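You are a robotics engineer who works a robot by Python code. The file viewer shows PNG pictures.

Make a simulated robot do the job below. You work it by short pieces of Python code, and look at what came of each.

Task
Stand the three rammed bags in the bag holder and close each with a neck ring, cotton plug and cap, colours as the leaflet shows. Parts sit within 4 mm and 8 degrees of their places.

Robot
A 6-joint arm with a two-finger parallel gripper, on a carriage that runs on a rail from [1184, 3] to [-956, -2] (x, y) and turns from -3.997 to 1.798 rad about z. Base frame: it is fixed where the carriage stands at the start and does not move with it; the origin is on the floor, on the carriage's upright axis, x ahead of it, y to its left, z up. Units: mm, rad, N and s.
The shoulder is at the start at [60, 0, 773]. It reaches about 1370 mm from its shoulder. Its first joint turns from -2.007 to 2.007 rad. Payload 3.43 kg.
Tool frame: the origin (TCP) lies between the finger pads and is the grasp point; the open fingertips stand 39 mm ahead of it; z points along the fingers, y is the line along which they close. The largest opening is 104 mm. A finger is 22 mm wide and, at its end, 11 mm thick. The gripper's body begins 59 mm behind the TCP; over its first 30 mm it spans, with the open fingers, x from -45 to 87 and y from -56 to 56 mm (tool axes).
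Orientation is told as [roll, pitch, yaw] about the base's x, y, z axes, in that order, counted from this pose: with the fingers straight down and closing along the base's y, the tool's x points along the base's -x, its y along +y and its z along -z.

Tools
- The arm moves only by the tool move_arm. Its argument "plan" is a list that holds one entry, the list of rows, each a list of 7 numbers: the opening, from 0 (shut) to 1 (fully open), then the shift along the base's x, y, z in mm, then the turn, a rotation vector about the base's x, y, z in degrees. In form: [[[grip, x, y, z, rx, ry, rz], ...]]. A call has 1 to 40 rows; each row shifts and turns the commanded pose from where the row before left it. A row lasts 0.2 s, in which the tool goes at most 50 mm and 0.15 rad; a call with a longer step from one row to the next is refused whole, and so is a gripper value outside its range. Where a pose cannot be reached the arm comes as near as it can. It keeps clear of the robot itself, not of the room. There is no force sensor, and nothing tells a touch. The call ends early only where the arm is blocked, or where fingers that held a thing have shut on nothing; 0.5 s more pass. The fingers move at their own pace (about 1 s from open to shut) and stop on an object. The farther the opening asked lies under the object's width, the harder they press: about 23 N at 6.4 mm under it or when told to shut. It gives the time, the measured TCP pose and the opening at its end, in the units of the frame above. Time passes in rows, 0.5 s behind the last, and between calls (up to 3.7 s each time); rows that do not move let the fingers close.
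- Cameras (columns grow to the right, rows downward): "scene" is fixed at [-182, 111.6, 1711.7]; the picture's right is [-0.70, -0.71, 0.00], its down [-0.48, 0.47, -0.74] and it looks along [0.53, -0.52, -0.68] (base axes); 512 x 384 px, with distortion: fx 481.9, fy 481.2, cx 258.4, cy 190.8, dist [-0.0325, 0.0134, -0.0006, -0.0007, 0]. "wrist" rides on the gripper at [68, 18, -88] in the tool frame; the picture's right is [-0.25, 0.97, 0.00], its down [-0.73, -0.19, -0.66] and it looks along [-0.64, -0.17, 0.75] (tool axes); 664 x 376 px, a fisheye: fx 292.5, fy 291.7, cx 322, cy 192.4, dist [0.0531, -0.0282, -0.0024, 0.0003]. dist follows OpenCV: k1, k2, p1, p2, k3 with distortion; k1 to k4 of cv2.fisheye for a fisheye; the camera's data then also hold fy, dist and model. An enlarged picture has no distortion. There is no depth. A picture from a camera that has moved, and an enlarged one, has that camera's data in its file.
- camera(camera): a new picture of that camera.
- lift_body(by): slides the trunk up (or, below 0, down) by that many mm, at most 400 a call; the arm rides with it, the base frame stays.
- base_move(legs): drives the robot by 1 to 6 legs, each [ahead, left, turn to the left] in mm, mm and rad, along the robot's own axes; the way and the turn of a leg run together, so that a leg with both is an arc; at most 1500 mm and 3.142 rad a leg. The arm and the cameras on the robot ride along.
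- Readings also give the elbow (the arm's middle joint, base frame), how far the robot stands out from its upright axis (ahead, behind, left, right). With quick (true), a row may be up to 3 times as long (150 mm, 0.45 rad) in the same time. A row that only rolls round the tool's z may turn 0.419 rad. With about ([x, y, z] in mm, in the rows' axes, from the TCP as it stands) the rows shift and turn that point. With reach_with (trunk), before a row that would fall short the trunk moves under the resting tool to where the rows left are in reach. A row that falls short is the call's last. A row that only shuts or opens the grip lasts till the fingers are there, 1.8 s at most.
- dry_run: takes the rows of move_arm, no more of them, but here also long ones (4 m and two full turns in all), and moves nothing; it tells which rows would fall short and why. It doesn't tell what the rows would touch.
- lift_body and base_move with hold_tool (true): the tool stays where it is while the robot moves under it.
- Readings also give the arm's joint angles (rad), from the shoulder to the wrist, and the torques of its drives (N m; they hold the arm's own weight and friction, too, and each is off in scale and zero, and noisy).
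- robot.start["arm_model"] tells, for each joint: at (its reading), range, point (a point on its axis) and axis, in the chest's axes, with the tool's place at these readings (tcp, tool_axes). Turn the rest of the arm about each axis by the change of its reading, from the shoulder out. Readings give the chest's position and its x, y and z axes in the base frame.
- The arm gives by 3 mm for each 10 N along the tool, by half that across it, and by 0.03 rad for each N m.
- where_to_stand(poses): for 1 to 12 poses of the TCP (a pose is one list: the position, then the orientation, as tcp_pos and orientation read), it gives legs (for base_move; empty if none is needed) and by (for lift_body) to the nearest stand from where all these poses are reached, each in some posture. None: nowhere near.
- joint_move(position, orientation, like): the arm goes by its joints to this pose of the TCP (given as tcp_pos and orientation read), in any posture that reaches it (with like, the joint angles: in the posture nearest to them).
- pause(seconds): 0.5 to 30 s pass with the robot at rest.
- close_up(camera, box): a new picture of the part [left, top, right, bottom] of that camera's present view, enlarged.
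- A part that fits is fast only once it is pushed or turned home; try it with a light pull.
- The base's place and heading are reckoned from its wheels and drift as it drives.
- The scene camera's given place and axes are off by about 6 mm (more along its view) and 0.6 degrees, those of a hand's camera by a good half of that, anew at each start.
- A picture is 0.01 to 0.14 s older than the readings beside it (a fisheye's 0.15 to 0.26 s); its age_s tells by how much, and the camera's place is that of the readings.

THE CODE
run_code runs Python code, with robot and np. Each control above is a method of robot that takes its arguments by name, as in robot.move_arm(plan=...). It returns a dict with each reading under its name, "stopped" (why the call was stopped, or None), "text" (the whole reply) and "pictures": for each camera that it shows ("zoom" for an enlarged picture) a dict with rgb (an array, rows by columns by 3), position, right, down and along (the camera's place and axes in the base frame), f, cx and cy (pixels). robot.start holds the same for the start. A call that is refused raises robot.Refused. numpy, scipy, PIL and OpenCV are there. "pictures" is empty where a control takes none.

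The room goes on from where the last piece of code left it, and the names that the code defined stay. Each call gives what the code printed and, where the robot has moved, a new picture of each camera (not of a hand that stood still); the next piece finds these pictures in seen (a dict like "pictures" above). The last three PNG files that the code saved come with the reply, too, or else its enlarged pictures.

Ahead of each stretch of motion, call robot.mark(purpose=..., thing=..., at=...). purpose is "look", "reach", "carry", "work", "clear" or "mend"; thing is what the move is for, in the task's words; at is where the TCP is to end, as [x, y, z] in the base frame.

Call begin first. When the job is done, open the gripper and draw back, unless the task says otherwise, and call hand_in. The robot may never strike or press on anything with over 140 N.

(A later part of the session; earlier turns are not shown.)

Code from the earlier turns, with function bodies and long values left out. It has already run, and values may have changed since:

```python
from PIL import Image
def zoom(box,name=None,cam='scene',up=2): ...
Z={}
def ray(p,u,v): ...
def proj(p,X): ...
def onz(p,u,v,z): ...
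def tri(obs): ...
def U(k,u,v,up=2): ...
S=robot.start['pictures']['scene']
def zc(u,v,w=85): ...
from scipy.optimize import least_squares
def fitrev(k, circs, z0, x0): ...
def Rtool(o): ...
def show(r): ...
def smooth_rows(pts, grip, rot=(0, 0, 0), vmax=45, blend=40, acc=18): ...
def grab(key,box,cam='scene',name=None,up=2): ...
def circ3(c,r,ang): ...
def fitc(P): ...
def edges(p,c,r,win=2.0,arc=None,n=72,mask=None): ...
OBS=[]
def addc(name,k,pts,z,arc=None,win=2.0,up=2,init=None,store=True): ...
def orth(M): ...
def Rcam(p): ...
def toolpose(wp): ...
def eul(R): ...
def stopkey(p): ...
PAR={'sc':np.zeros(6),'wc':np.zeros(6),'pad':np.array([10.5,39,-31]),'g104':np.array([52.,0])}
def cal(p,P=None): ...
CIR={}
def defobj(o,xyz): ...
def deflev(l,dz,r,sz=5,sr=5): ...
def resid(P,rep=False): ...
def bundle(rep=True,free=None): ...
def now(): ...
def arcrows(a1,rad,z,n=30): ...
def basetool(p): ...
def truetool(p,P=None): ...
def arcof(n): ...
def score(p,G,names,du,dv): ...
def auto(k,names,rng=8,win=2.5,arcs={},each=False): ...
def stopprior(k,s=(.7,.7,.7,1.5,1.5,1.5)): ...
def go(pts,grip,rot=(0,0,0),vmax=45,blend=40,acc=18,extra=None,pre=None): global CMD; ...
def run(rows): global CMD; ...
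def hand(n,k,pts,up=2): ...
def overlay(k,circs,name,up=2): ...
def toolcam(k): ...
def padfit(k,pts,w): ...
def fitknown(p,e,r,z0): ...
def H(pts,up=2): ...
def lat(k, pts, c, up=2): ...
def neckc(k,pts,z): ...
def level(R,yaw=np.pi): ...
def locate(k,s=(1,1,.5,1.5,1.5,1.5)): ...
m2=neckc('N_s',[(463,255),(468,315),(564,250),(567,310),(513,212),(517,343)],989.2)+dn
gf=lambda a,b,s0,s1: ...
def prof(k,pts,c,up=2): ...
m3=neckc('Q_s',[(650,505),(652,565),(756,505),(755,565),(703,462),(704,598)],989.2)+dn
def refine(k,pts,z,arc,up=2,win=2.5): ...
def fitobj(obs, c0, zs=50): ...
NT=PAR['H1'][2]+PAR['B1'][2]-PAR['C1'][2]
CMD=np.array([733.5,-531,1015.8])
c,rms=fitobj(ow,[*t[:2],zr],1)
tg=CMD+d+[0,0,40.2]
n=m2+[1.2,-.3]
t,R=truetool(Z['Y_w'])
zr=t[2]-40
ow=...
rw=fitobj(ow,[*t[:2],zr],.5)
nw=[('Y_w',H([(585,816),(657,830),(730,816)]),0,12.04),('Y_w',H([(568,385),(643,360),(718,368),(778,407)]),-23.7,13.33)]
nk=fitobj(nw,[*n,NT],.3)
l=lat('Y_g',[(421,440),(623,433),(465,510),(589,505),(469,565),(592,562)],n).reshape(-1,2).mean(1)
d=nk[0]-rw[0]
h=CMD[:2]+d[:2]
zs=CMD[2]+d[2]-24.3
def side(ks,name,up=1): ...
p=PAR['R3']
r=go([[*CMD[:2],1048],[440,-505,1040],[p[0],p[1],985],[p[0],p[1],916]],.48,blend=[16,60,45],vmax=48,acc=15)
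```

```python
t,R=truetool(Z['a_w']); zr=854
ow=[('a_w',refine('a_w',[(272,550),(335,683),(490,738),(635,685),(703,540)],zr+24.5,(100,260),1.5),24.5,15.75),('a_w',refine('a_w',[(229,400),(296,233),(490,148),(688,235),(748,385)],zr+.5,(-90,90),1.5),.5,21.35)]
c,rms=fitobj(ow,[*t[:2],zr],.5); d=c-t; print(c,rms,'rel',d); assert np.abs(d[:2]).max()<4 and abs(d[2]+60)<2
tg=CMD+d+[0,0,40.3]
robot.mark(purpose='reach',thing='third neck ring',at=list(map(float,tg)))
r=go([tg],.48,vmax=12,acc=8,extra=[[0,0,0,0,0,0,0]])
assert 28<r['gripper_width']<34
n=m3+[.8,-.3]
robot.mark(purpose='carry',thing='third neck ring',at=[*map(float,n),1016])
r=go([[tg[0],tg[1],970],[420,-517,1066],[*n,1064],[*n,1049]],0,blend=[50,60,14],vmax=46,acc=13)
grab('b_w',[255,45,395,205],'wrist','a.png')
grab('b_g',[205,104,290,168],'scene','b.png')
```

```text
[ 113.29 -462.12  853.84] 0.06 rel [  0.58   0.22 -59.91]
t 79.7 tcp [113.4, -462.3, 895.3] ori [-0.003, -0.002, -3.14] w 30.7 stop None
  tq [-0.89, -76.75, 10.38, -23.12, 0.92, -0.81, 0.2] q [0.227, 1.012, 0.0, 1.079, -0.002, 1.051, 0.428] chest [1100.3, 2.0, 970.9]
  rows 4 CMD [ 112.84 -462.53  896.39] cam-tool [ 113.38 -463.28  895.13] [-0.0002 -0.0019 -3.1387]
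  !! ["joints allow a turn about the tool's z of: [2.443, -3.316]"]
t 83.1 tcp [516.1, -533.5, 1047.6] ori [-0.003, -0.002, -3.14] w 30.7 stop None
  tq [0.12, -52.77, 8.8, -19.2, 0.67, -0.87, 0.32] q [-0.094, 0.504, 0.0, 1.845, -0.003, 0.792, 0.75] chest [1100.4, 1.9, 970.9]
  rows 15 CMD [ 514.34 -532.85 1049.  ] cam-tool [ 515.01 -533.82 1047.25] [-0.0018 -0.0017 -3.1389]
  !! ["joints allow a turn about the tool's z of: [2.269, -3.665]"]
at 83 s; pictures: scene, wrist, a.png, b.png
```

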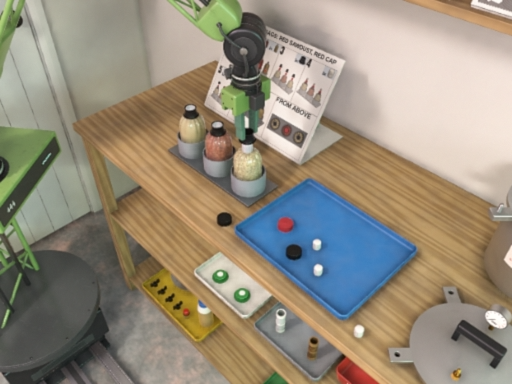

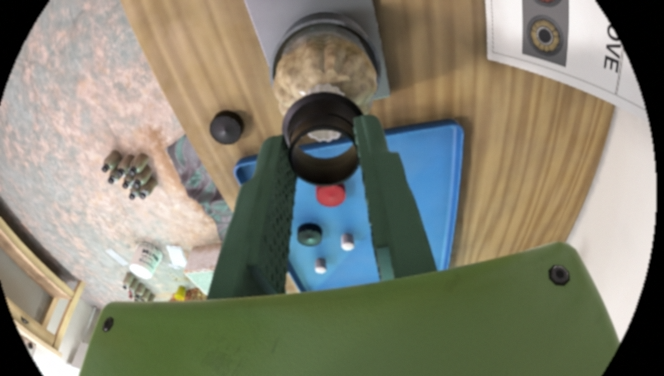

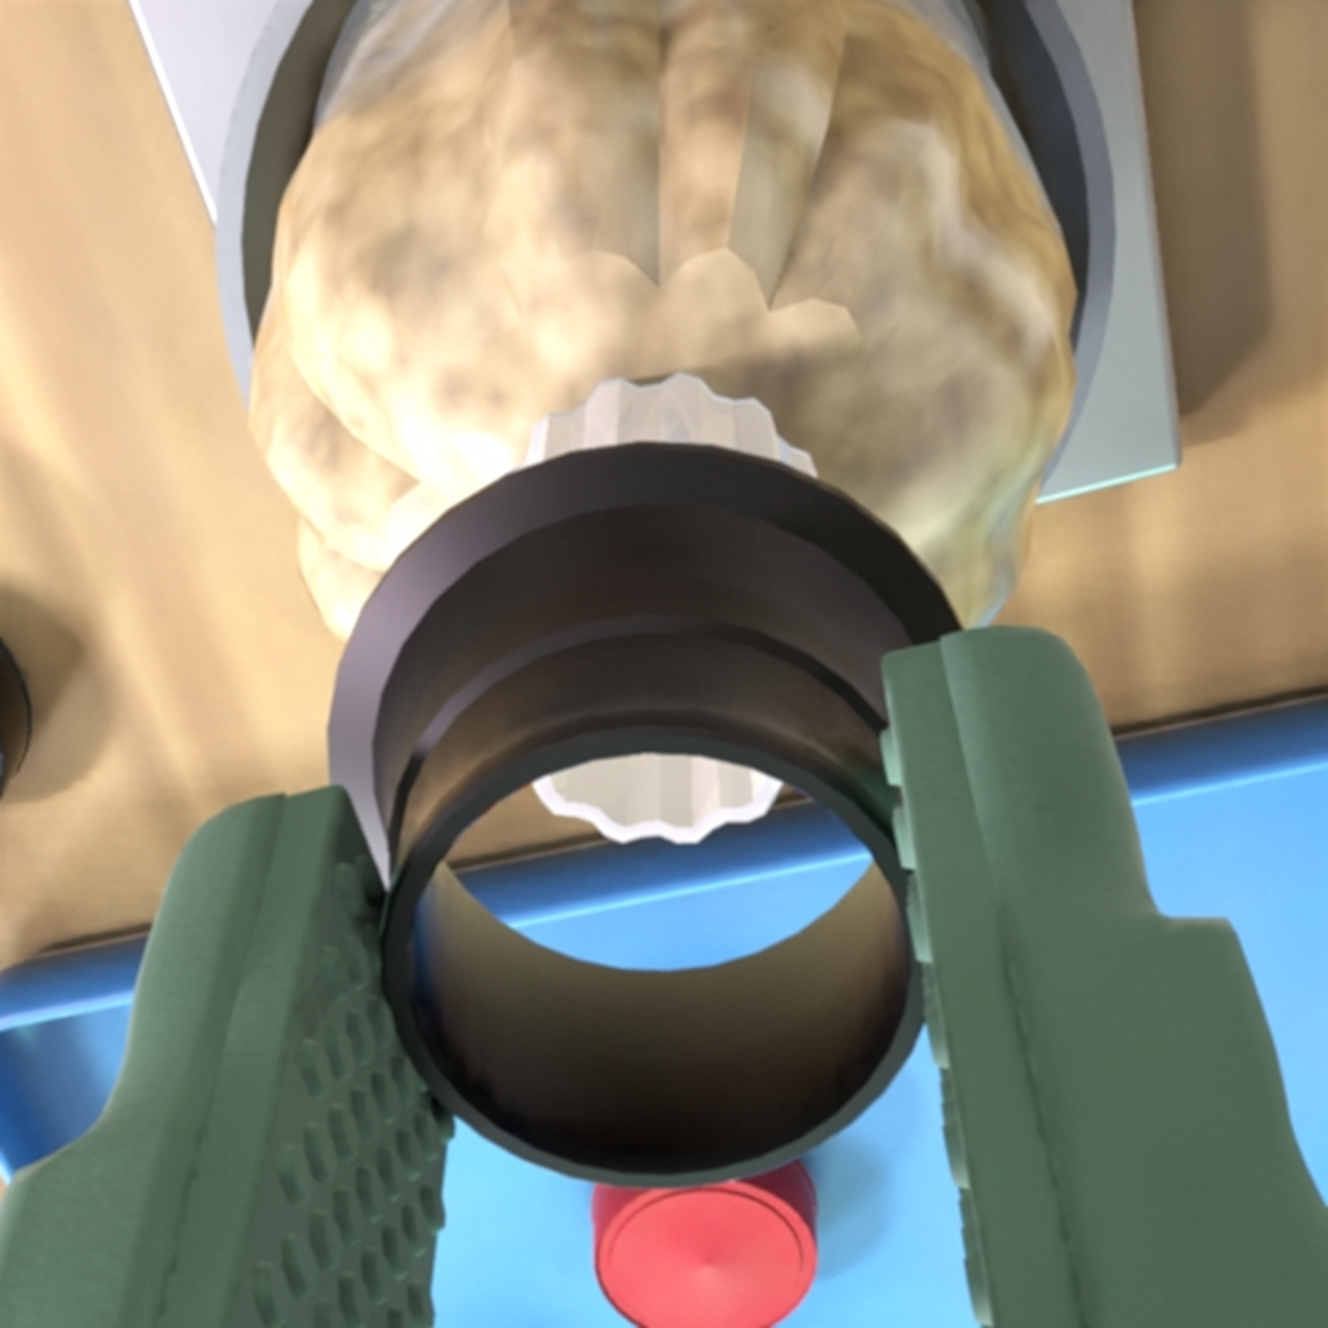

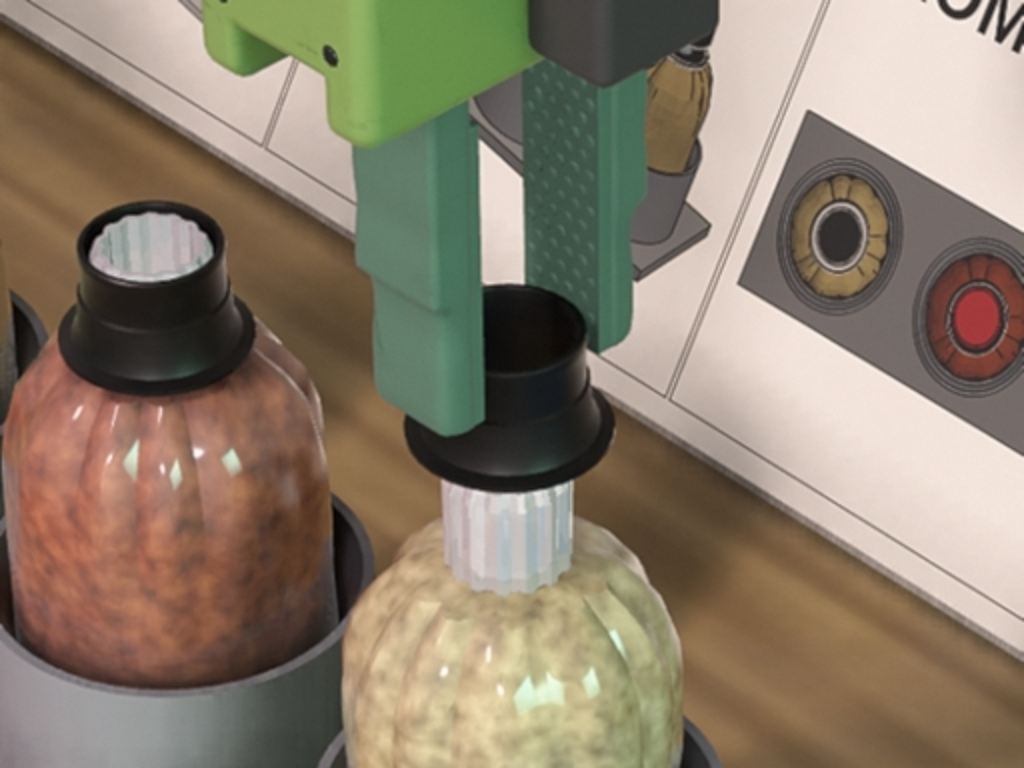

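```python
t,R=truetool(Z['b_w']); zr=t[2]-40.8
ow=[('b_w',refine('b_w',[(470,1130),(560,1174),(660,1187),(780,1163),(885,1090)],zr+24.5,(130,230)),24.5,15.75),('b_w',refine('b_w',[(327,745),(400,555),(650,442),(880,520),(950,605)],zr+.5,(-65,65)),.5,21.35)]
rw=fitobj(ow,[*t[:2],zr],.5); print('ring',rw,R.T@(rw[0]-t))
nw=[('b_w',H([(553,812),(620,843),(692,844),(762,816)]),0,12.04),('b_w',H([(545,417),(612,379),(688,375),(760,402)]),-23.7,13.33)]
nk=fitobj(nw,[*n,NT],.3); print('neck',nk, 'cup',PAR['H3'])
l=lat('b_g',[(403,428),(615,425),(442,505),(574,505),(444,555),(572,555)],n).reshape(-1,2).mean(1); d=nk[0]-rw[0]; print(d,'lat',d[:2]@[-.68,-.73],l[1:].mean()-l[0])
assert np.linalg.norm(d[:2])<3
h=CMD[:2]+d[:2]; zs=CMD[2]+d[2]-24.3
robot.mark(purpose='work',thing='third neck ring',at=[*map(float,h),float(zs)])
r=go([[*h,1042],[*h,zs-6.5]],0,vmax=6,acc=4,blend=3)
grab('c_w',[255,45,395,205],'wrist'); grab('c_g',[205,116,290,180],'scene')
r=run([[0,0,0,6,0,0,0],[0,0,0,4.5,0,0,0]])
grab('c2_w',[255,45,395,205],'wrist'); grab('c2_g',[205,116,290,180],'scene')
side(['c_w','c2_w'],'a.png'); side(['c_g','c2_g'],'b.png',1.5)
grab('c2_h',[245,0,410,110],'wrist'); auto('c2_h',['h3','h3b'],arcs={'h3':(-80,80),'h3b':(-45,45)},rng=14); print(truetool(Z['c2_h'])[0])
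grab('c_p',[285,228,370,292],'scene','c.png')
```

```text
ring (array([ 515.52, -533.55, 1007.45]), np.float64(0.09)) [-0.24  0.06 40.06]
neck (array([ 516.16, -534.01,  999.57]), np.float64(0.25)) cup [ 512.42 -533.08  860.33]
[ 0.64 -0.47 -7.88] lat -0.09738105616059445 -0.5749846293554413
t 84.8 tcp [515.0, -532.2, 1016.9] ori [-0.004, -0.003, -3.14] w 30.7 stop None
  tq [-1.63, -38.25, 9.68, -12.1, 1.18, -1.11, 0.21] q [-0.096, 0.536, 0.0, 1.873, -0.007, 0.733, 0.756] chest [1102.0, 4.3, 973.1]
  rows 8 CMD [ 514.98 -533.31 1010.32] cam-tool [ 515.24 -533.92 1015.04] [-0.0044 -0.0038 -3.14  ]
  !! ["joints allow a turn about the tool's z of: [2.269, -3.665]"]
t 85.6 tcp [514.9, -534.0, 1018.7] ori [-0.003, -0.002, -3.14] w 30.7 stop None
  tq [-1.37, -54.57, 9.63, -21.51, 0.67, -0.95, 0.12] q [-0.094, 0.532, 0.0, 1.873, -0.003, 0.738, 0.75] chest [1100.6, 2.8, 971.0]
  rows 2 CMD [ 514.98 -533.31 1020.82] cam-tool [ 515.89 -533.74 1016.51] [ 0.0003 -0.0018 -3.1384]
  !! ["joints allow a turn about the tool's z of: [2.269, -3.665]"]
h3 c2_h shift 3 1 n 31 xy [ 511.59 -533.44] dia 89.99 rms 0.04
h3b c2_h shift 3 1 n 16 xy [ 511.58 -533.58] dia 89.95 rms 0.03
[ 515.15 -533.94 1018.15]
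at 86 s; pictures: scene, wrist, a.png, b.png, c.png
```

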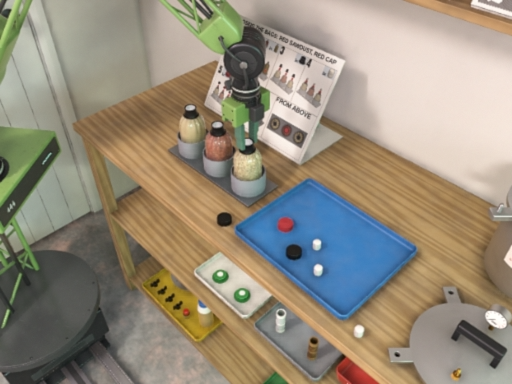

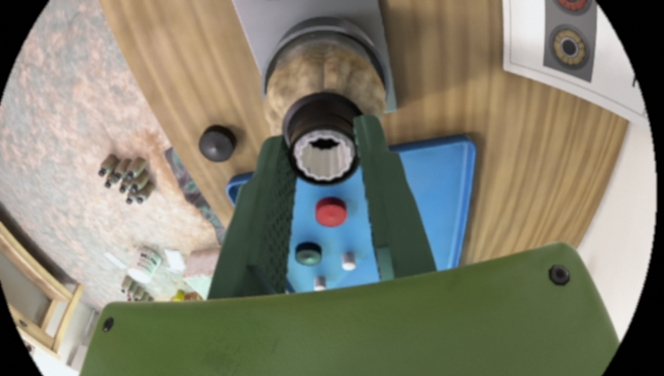

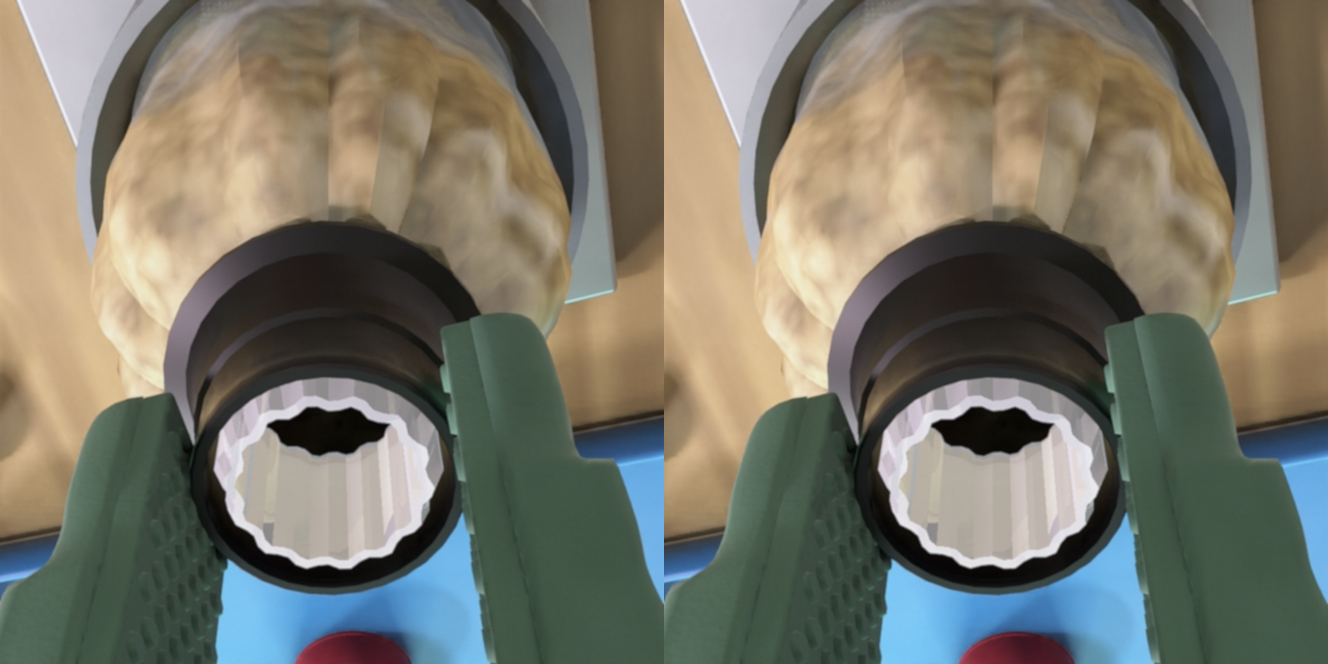

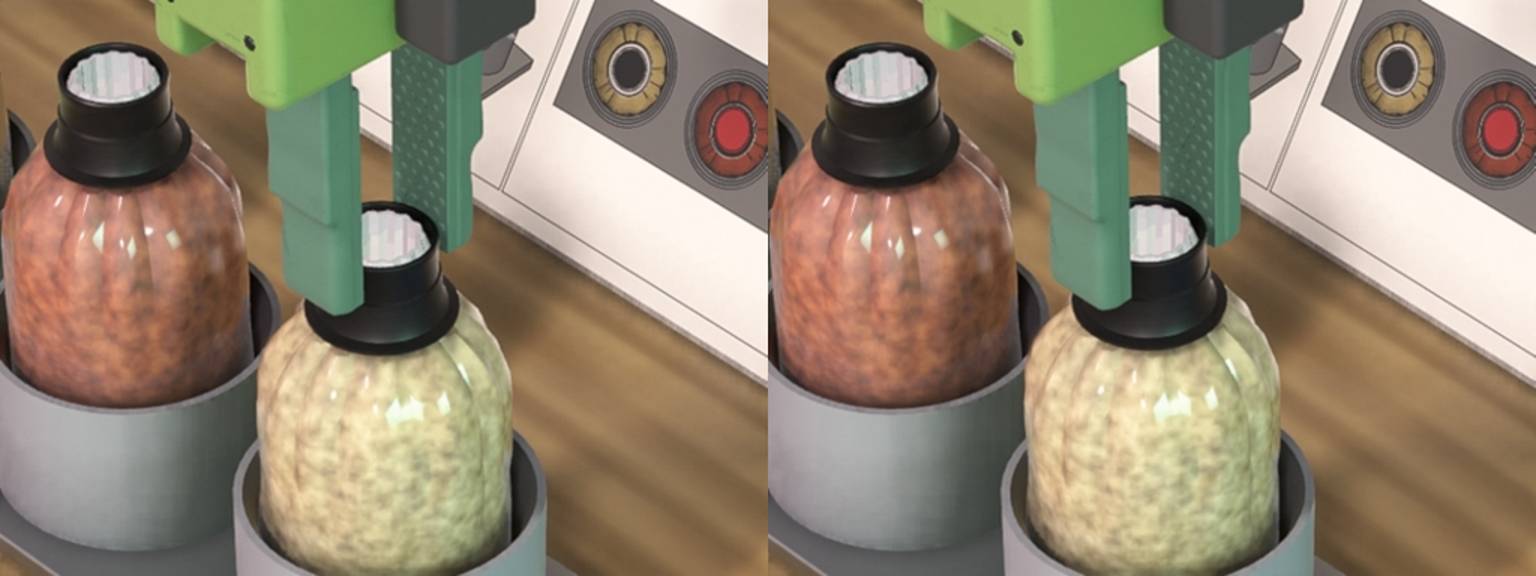

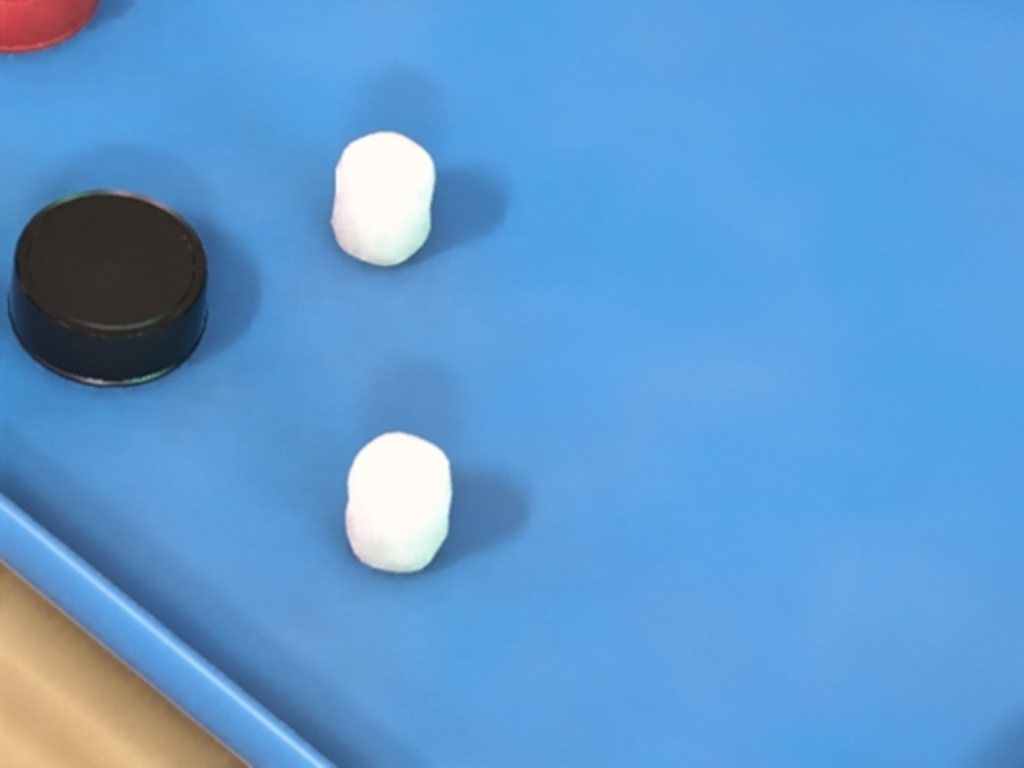

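```python
def cupoff(k,i,arc=(-70,70)):
    auto(k,['h'+i,'h'+i+'b'],arcs={'h'+i:arc,'h'+i+'b':(-45,45)},rng=16)
    o=[(k,e,PAR[CIR[n][1]][0],PAR[CIR[n][1]][1]) for n,kk,e in OBS if kk==k and n[0]=='h']
    OBS[:]=[x for x in OBS if x[1]!=k]
    t,R=truetool(Z[k]); c,rms=fitobj(o,PAR['H'+i],50); c2,rms2=fitobj(o,PAR['H'+i],.05); print('  ',k,'cup-tool',c-t,rms,'zfixed',c2-t,rms2,'t',t,eul(R)*1000)
cupoff('P_h','3'); cupoff('c2_h','3'); cupoff('W_h','1'); cupoff('H_h','1')
grab('c_hold',[165,118,283,210],'scene','a.png'); side(['P_h','c2_h'],'b.png')
auto('c_hold',['h1','h2','h3'],arcs={'h1':(-90,40),'h2':(-90,40),'h3':(-90,90)},rng=3,win=1.5); OBS[:]=[x for x in OBS if x[1]!='c_hold']
```

```text
h3 P_h shift 2 2 n 28 xy [ 511.99 -533.28] dia 89.34 rms 0.04
h3b P_h shift 2 2 n 17 xy [ 511.98 -533.3 ] dia 89.41 rms 0.04
   P_h cup-tool [ -1.41   0.04 -98.02] 0.05 zfixed [ -1.45   0.04 -98.32] 0.05 t [ 513.57 -533.36  958.65] [   -3.79    -0.76 -3137.51]
h3 c2_h shift 3 2 n 28 xy [ 511.62 -533.45] dia 89.94 rms 0.04
h3b c2_h shift 3 2 n 16 xy [ 511.58 -533.58] dia 89.96 rms 0.04
   c2_h cup-tool [  -2.92    0.28 -156.13] 0.06 zfixed [  -3.09    0.32 -157.82] 0.1 t [ 515.15 -533.94 1018.15] [   -1.37    -1.88 -3139.18]
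h1 W_h shift -4 -10 n 27 xy [ 734.5  -530.31] dia 88.74 rms 0.04
h1b W_h shift -4 -10 n 19 xy [ 734.32 -530.25] dia 88.99 rms 0.04
   W_h cup-tool [  -0.66    0.62 -154.99] 0.04 zfixed [  -0.58    0.6  -154.11] 0.06 t [ 734.83 -530.85 1014.42] [   -1.17    -2.28 -3138.91]
h1 H_h shift 0 1 n 25 xy [ 732.35 -530.49] dia 89.46 rms 0.03
h1b H_h shift 0 1 n 19 xy [ 732.39 -530.56] dia 89.39 rms 0.03
   H_h cup-tool [ -1.28   1.77 -99.92] 0.04 zfixed [  -1.34    1.78 -100.37] 0.05 t [ 733.88 -532.34  960.68] [   -5.76    -3.58 -3139.9 ]
h1 c_hold shift 2 -3 n 27 xy [ 732.42 -530.2 ] dia 83.13 rms 0.09
h2 c_hold shift 2 -3 n 26 xy [ 622.41 -531.61] dia 83.4 rms 0.04
h3 c_hold shift 2 -3 n 28 xy [ 512.62 -534.72] dia 86.73 rms 0.39
at 86 s; pictures: a.png, b.png
```

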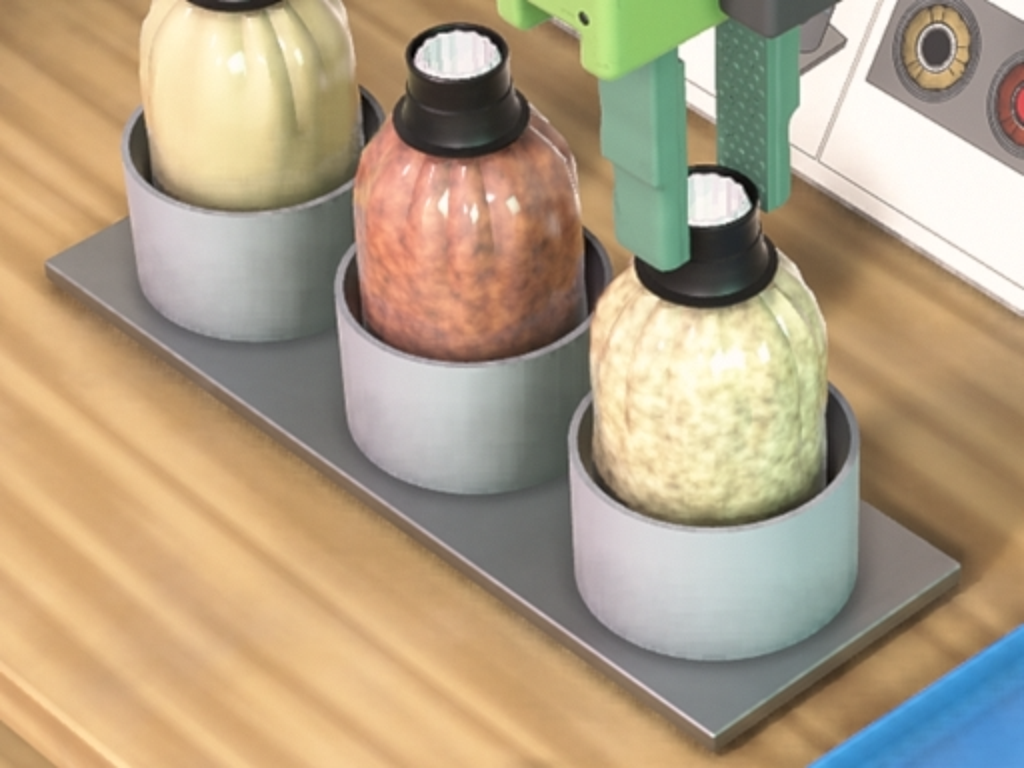

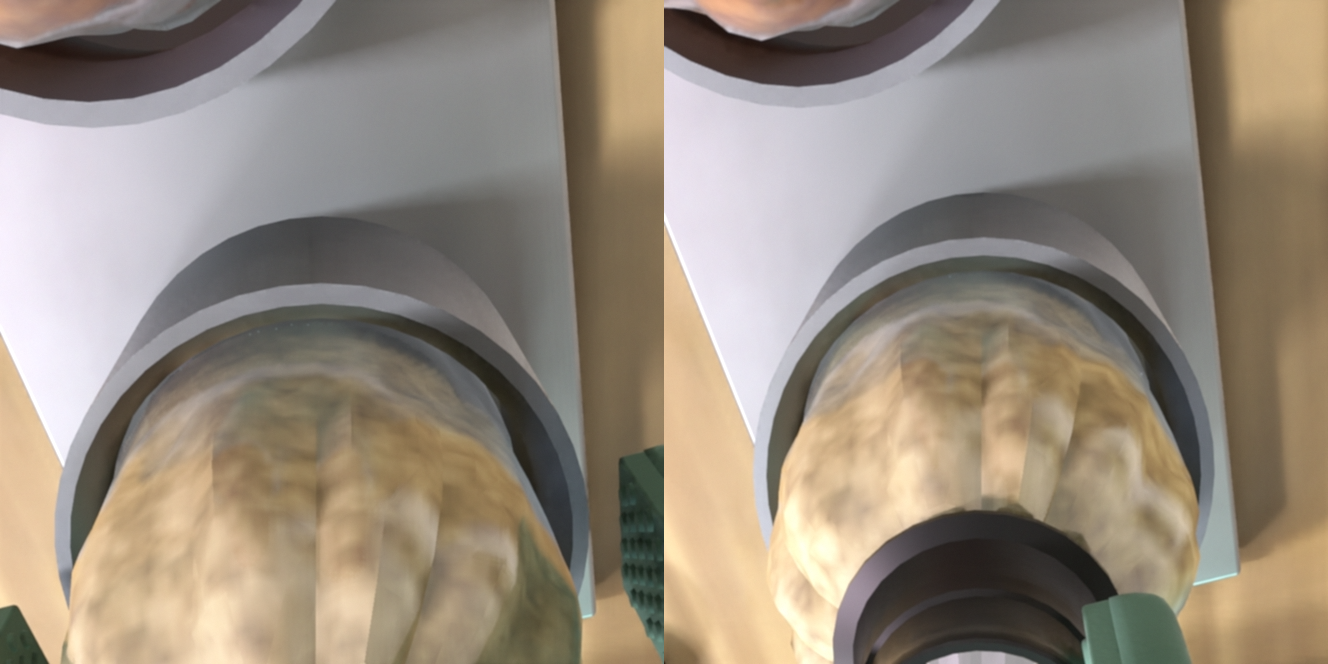

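```python
def plugc(k,pts,z):
    e=H(pts); P=onz(cal(Z[k]),e[:,0],e[:,1],z)[:,:2]; d=P.mean(0)-S['position'][:2]; d/=np.linalg.norm(d); n=np.array([-d[1],d[0]])
    return d*(P[2:]@d).mean()+n*(P[:2]@n).mean()
P1=plugc('cp',[(626,345),(728,345),(680,276),(677,411)],864); P2=plugc('cp',[(639,650),(746,650),(692,578),(692,720)],864); P3=plugc('r3',[(557,660),(678,665),(620,584),(615,741)],860)
print(P1,P2,P3)
for k,uv in [('D_tr',(792,597)),]:
    print(tri([(cal(Z[k]),*U(k,*uv)[1:]),(cal(Z['cp']),*U('cp',678,344)[1:])]))
robot.mark(purpose='clear',thing='third neck ring',at=[512.3,-533,1017])
r=run([[0,-3,.4,-.3,0,0,0],[0,0,0,-3.2,0,0,0],[.42,0,0,0,0,0,0]])
grab('d_h',[245,0,410,110],'wrist'); grab('d_w',[255,45,395,205],'wrist'); cupoff('d_h','3')
robot.mark(purpose='reach',thing='first cotton plug',at=[*map(float,P1),891])
r=go([[*CMD[:2],1045],[430,-523,1035],[*P1,975],[*P1,913]],gf(.42,.38,.3,.5),blend=[16,40,45],vmax=45,acc=15)
grab('e_w',[265,70,385,190],'wrist','a.png',up=1.5)
grab('e_g',[275,205,360,269],'scene','b.png')
grab('e_s',[170,92,275,171],'scene','c.png')
```

```text
[ 251.11 -501.88] [ 201.23 -447.62] [  47.35 -391.42]
(array([ 250.38, -500.54,  865.37]), [np.float64(0.33267848087806523), np.float64(0.33267848087813384)])
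t 86.4 tcp [513.1, -533.7, 1016.0] ori [-0.003, -0.002, -3.14] w 43.8 stop None
  tq [0.95, -53.31, 7.62, -18.6, 0.63, -0.77, 0.0] q [-0.093, 0.536, 0.0, 1.869, -0.003, 0.737, 0.747] chest [1100.7, 2.8, 971.3]
  rows 3 CMD [ 511.98 -532.91 1017.32] cam-tool [ 513.35 -534.13 1015.81] [-0.0022 -0.001  -3.1383]
  !! ["joints allow a turn about the tool's z of: [2.269, -3.665]"]
h3 d_h shift 0 -5 n 26 xy [ 513.22 -533.31] dia 88.92 rms 0.03
h3b d_h shift 0 -5 n 17 xy [ 513.1 -533.3] dia 89.01 rms 0.04
   d_h cup-tool [  -0.15    0.55 -156.18] 0.03 zfixed [  -0.1     0.53 -155.62] 0.04 t [ 513.16 -533.81 1015.95] [   -2.58    -1.5  -3139.15]
t 89.0 tcp [251.1, -502.3, 911.8] ori [-0.001, 0.004, -3.141] w 39.1 stop None
  tq [-3.19, -70.9, 9.86, -18.55, 0.81, -0.51, 0.01] q [0.126, 0.853, 0.0, 1.426, 0.0, 0.866, 0.527] chest [1100.6, 2.8, 971.3]
  rows 11 CMD [ 251.11 -501.88  913.  ] cam-tool [ 249.88 -503.33  910.83] [-0.0009  0.0027 -3.1384]
  !! ["joints allow a turn about the tool's z of: [2.443, -3.491]"]
at 89 s; pictures: scene, wrist, a.png, b.png, c.png
```

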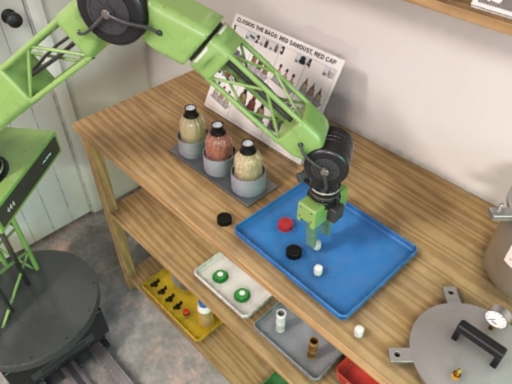

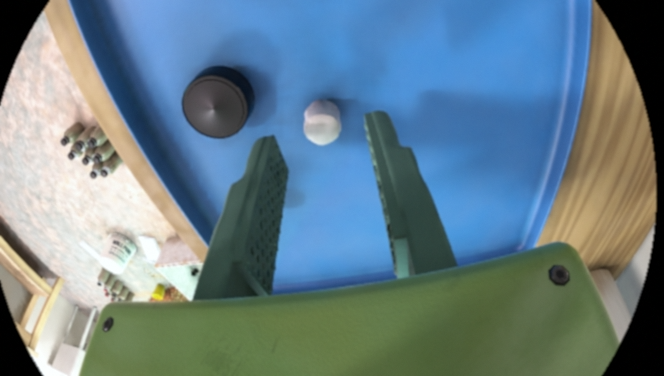

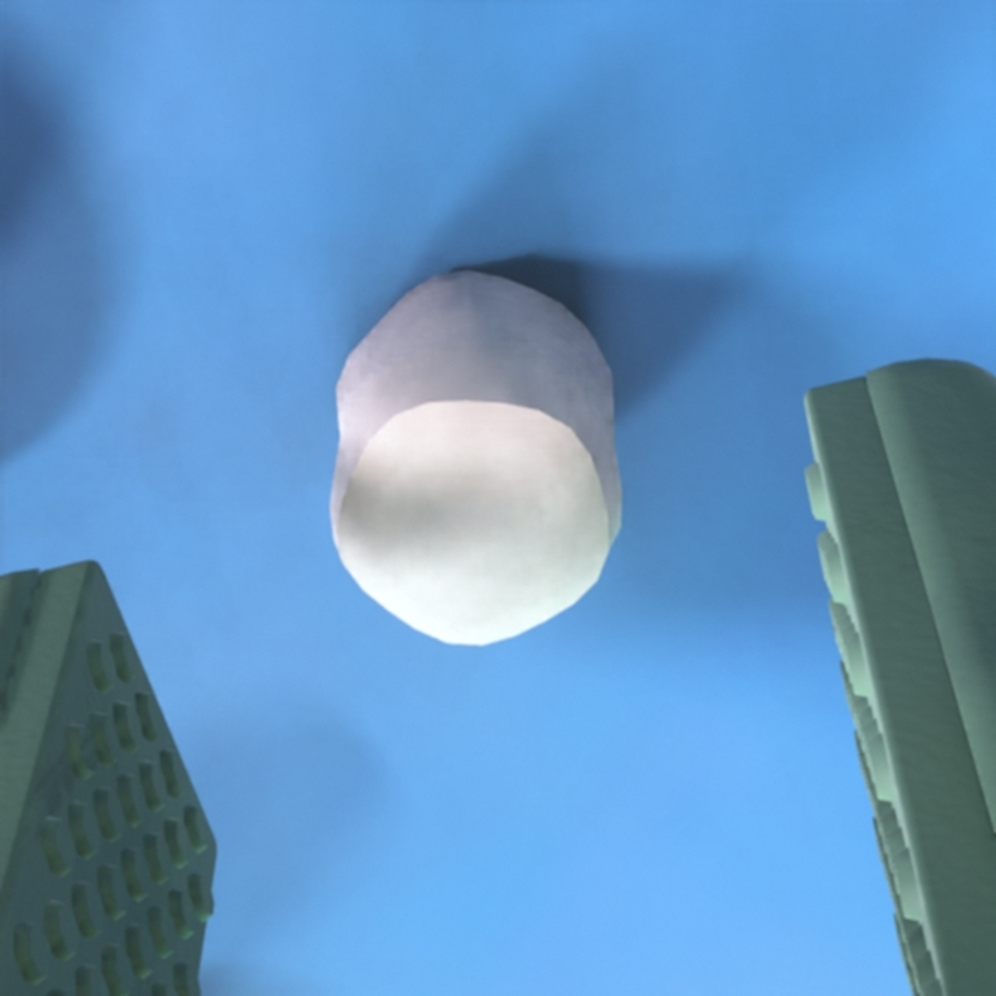

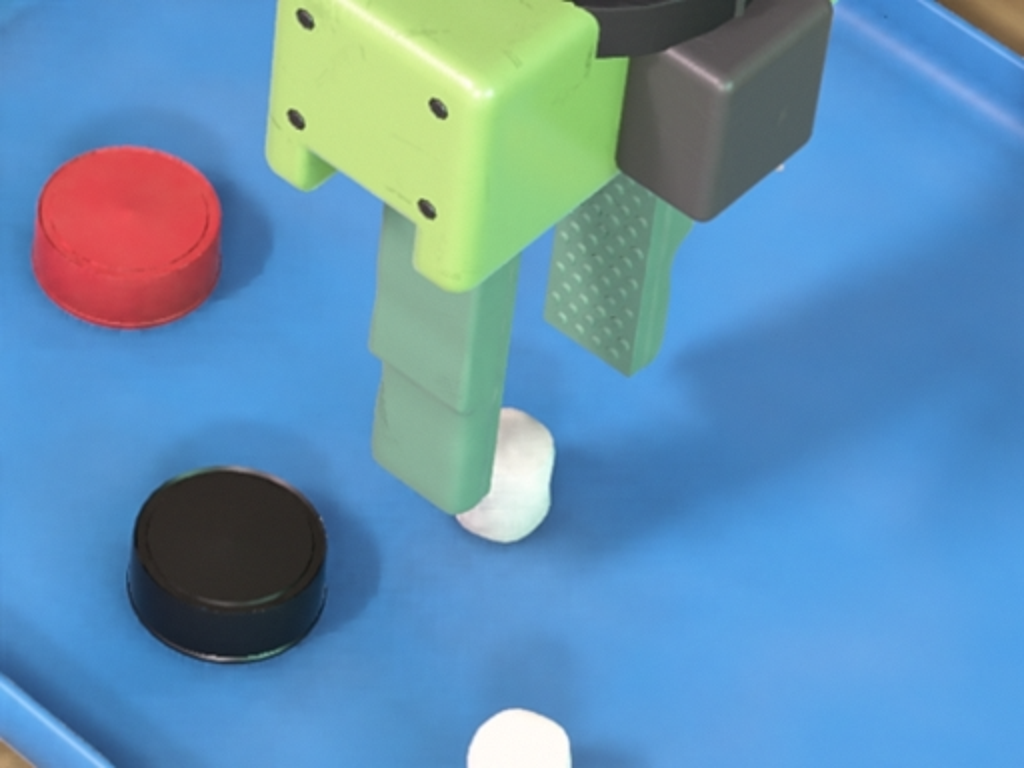

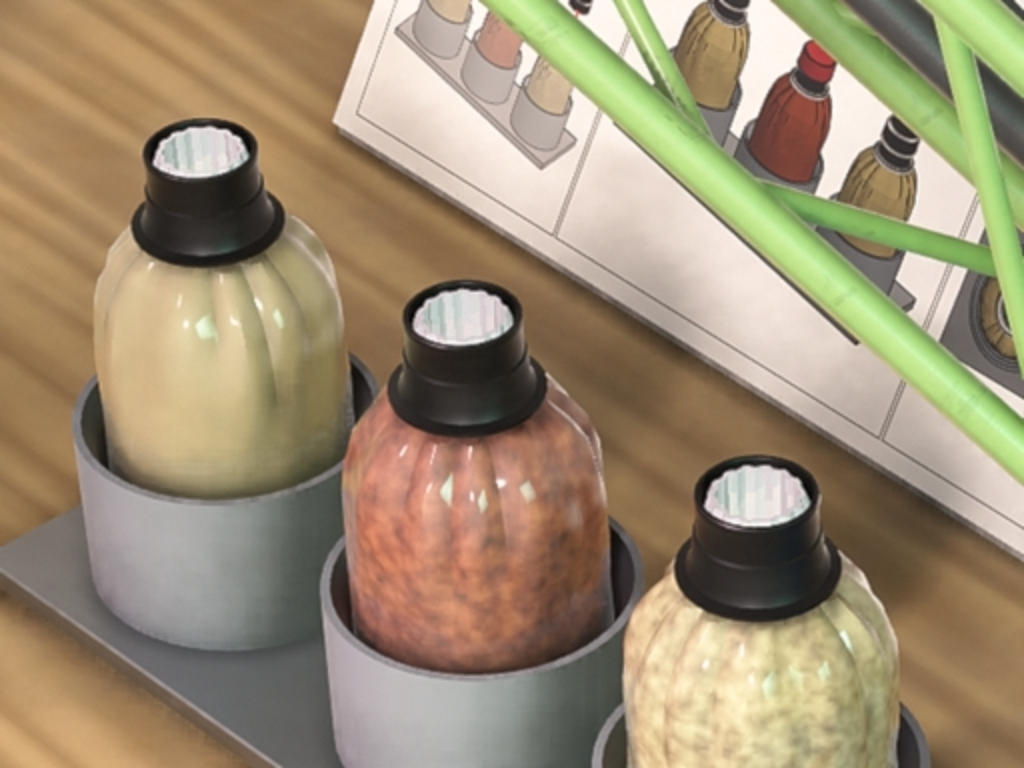

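```python
grab('e_c',[170,55,265,150],'wrist'); auto('e_c',['c1t','c1b'],rng=16,arcs={'c1t':(110,250)}); t,R=locate('e_c')
top=[('e_w',H([(337,535),(360,452),(430,402),(535,410),(590,460),(611,535),(598,580),(480,645),(380,605)],1.5)),('cp',H([(632,305),(645,287),(680,276),(715,290),(727,310)]))]
bot=[('e_w',H([(336,390),(350,352),(410,295),(465,271),(540,293),(590,335),(612,375)],1.5)),('cp',H([(626,372),(640,396),(677,411),(710,398),(724,375)]))]
def fitfree(obs,c0,r0):
    C={o[0]:cal(Z[o[0]]) for o in obs}
    s=least_squares(lambda q:np.concatenate([np.hypot(*(onz(C[k],e[:,0],e[:,1],q[2])[:,:2]-q[:2]).T)-q[3] for k,e in obs]),[*c0,r0]); return s.x,s.fun.std()
print(fitfree(top,[*P1,874],8.5),fitfree(bot,[*P1,856],9))
print('neck inner',fitc(onz(toolcam('T_w'),*H([(650,816),(735,836),(800,868),(838,925),(843,1000),(800,1052),(735,1097),(658,1107),(583,1097),(515,1062),(478,1005),(478,930),(505,872),(565,838)]).T,15.86))[0])
```

```text
c1t e_c few
c1b e_c shift 16 -16 n 11 xy [ 276.12 -451.91] dia 36.7 rms 0.04
c1b e_c rms mm 0.09 | 
cost 22.224415005126705
st317.8_-521.1_999.0 [-1.06  1.83  0.26  0.22  0.08  0.18] +- [0.22 0.22 0.51 1.5  1.5  1.5 ]
tool [ 249.73 -500.73  911.81] [   -1.19     3.29 -3139.52]
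(array([ 251.33, -500.5 ,  874.09,    8.73]), np.float64(0.5150218389103509)) (array([ 250.65, -500.31,  857.54,    9.8 ]), np.float64(0.5145496123289741))
neck inner [-0.09 -0.03 10.33]
at 89 s; pictures: 454_zoom.png
```

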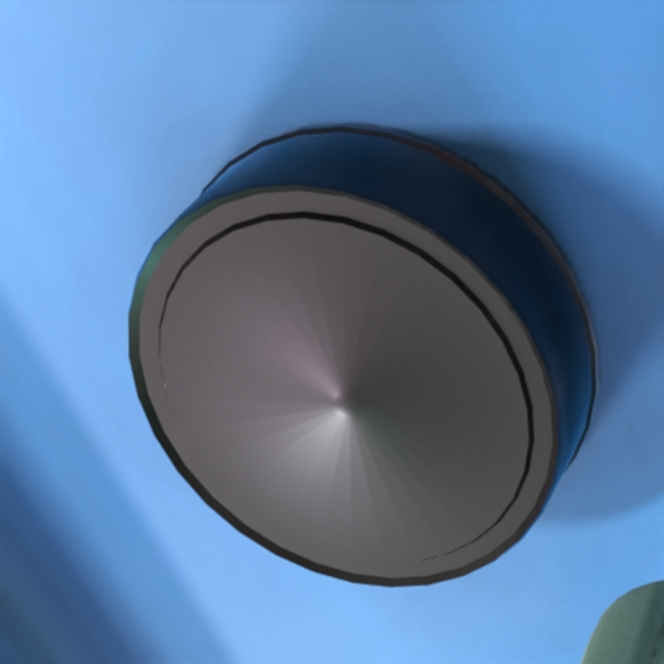

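```python
OBS[:]=[o for o in OBS if o[1]!='e_c']; PAR[stopkey(Z['e_c'])]=np.zeros(6)
OBS.append(('c1t','e_c',refine('e_c',[(129,340),(180,480),(290,566),(400,587),(510,548)],868.3,(120,240),1)))
OBS.append(('c1b','e_c',refine('e_c',[(225,163),(335,124),(470,160),(565,265),(597,380)],854.2,(-60,60),1)))
t,R=locate('e_c'); a,_=fitfree(top,[*P1,874],8.5); b,_=fitfree(bot,[*P1,856],9); print(a,b)
c,rms=fitobj([(*top[0],a[2]-854,a[3]),(*bot[0],b[2]-854,b[3])],[*P1,854],.01); d=c-t; print(c,rms,d); assert np.abs(d[:2]).max()<4
PH=a[2]-854; PT=(a[2]-854,a[3]); PB=(b[2]-854,b[3])
tg=CMD+d+[0,0,PH-7+22.9]
robot.mark(purpose='reach',thing='first cotton plug',at=list(map(float,tg)))
r=go([tg],.38,vmax=12,acc=8,extra=[[0,0,0,0,0,0,0]])
grab('f0_w',[275,100,375,200],'wrist')
assert 15<r['gripper_width']<22
N1=np.array([733.2,-531.]); N2=np.array([622.3,-532.2]); N3=np.array([512.2,-533.2])
robot.mark(purpose='carry',thing='first cotton plug',at=[*map(float,N1),1025])
r=go([[tg[0],tg[1],965],[440,-520,1060],[*N1,1058],[*N1,1044]],0,blend=[50,60,14],vmax=46,acc=13)
grab('f_w',[275,85,375,185],'wrist','a.png')
grab('f_g',[148,72,233,136],'scene','b.png')
grab('f_l',[470,0,664,150],'wrist','c.png')
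```

```text
c1t e_c rms mm 0.06 | c1b e_c rms mm 0.12 | 
cost 28.393417934298203
st317.8_-521.1_999.0 [-1.77  0.93  2.11  0.6  -0.05  0.21] +- [0.16 0.21 0.37 1.54 1.5  1.5 ]
tool [ 249.03 -501.63  913.67] [   -1.56     3.41 -3139.51]
[ 250.47 -500.79  874.75    8.72] [ 250.02 -500.64  857.33    9.46]
[ 250.19 -500.76  854.  ] 0.23 [  1.17   0.87 -59.67]
t 90.8 tcp [252.9, -501.1, 888.7] ori [-0.001, 0.004, -3.141] w 18.1 stop None
  tq [-1.05, -72.65, 8.07, -21.14, 0.69, -0.4, 0.17] q [0.127, 0.873, 0.0, 1.442, 0.0, 0.833, 0.527] chest [1100.6, 2.9, 971.3]
  rows 5 CMD [ 252.28 -501.01  889.98] cam-tool [ 251.39 -501.66  887.15] [-0.0008  0.0039 -3.1383]
  !! ["joints allow a turn about the tool's z of: [2.443, -3.491]"]
t 94.5 tcp [733.5, -530.5, 1043.8] ori [-0.001, 0.004, -3.141] w 18.1 stop None
  tq [-0.48, -38.76, 10.2, -18.2, 0.64, -0.9, 0.41] q [-0.344, 0.356, 0.0, 2.155, 0.003, 0.632, 0.997] chest [1100.7, 2.9, 971.3]
  rows 16 CMD [ 733.2 -531.  1044. ] cam-tool [ 733.6  -531.66 1041.41] [-0.0023  0.0019 -3.1378]
  !! ["joints allow a turn about the tool's z of: [1.92, -4.014]"]
at 94 s; pictures: scene, wrist, a.png, b.png, c.png
```

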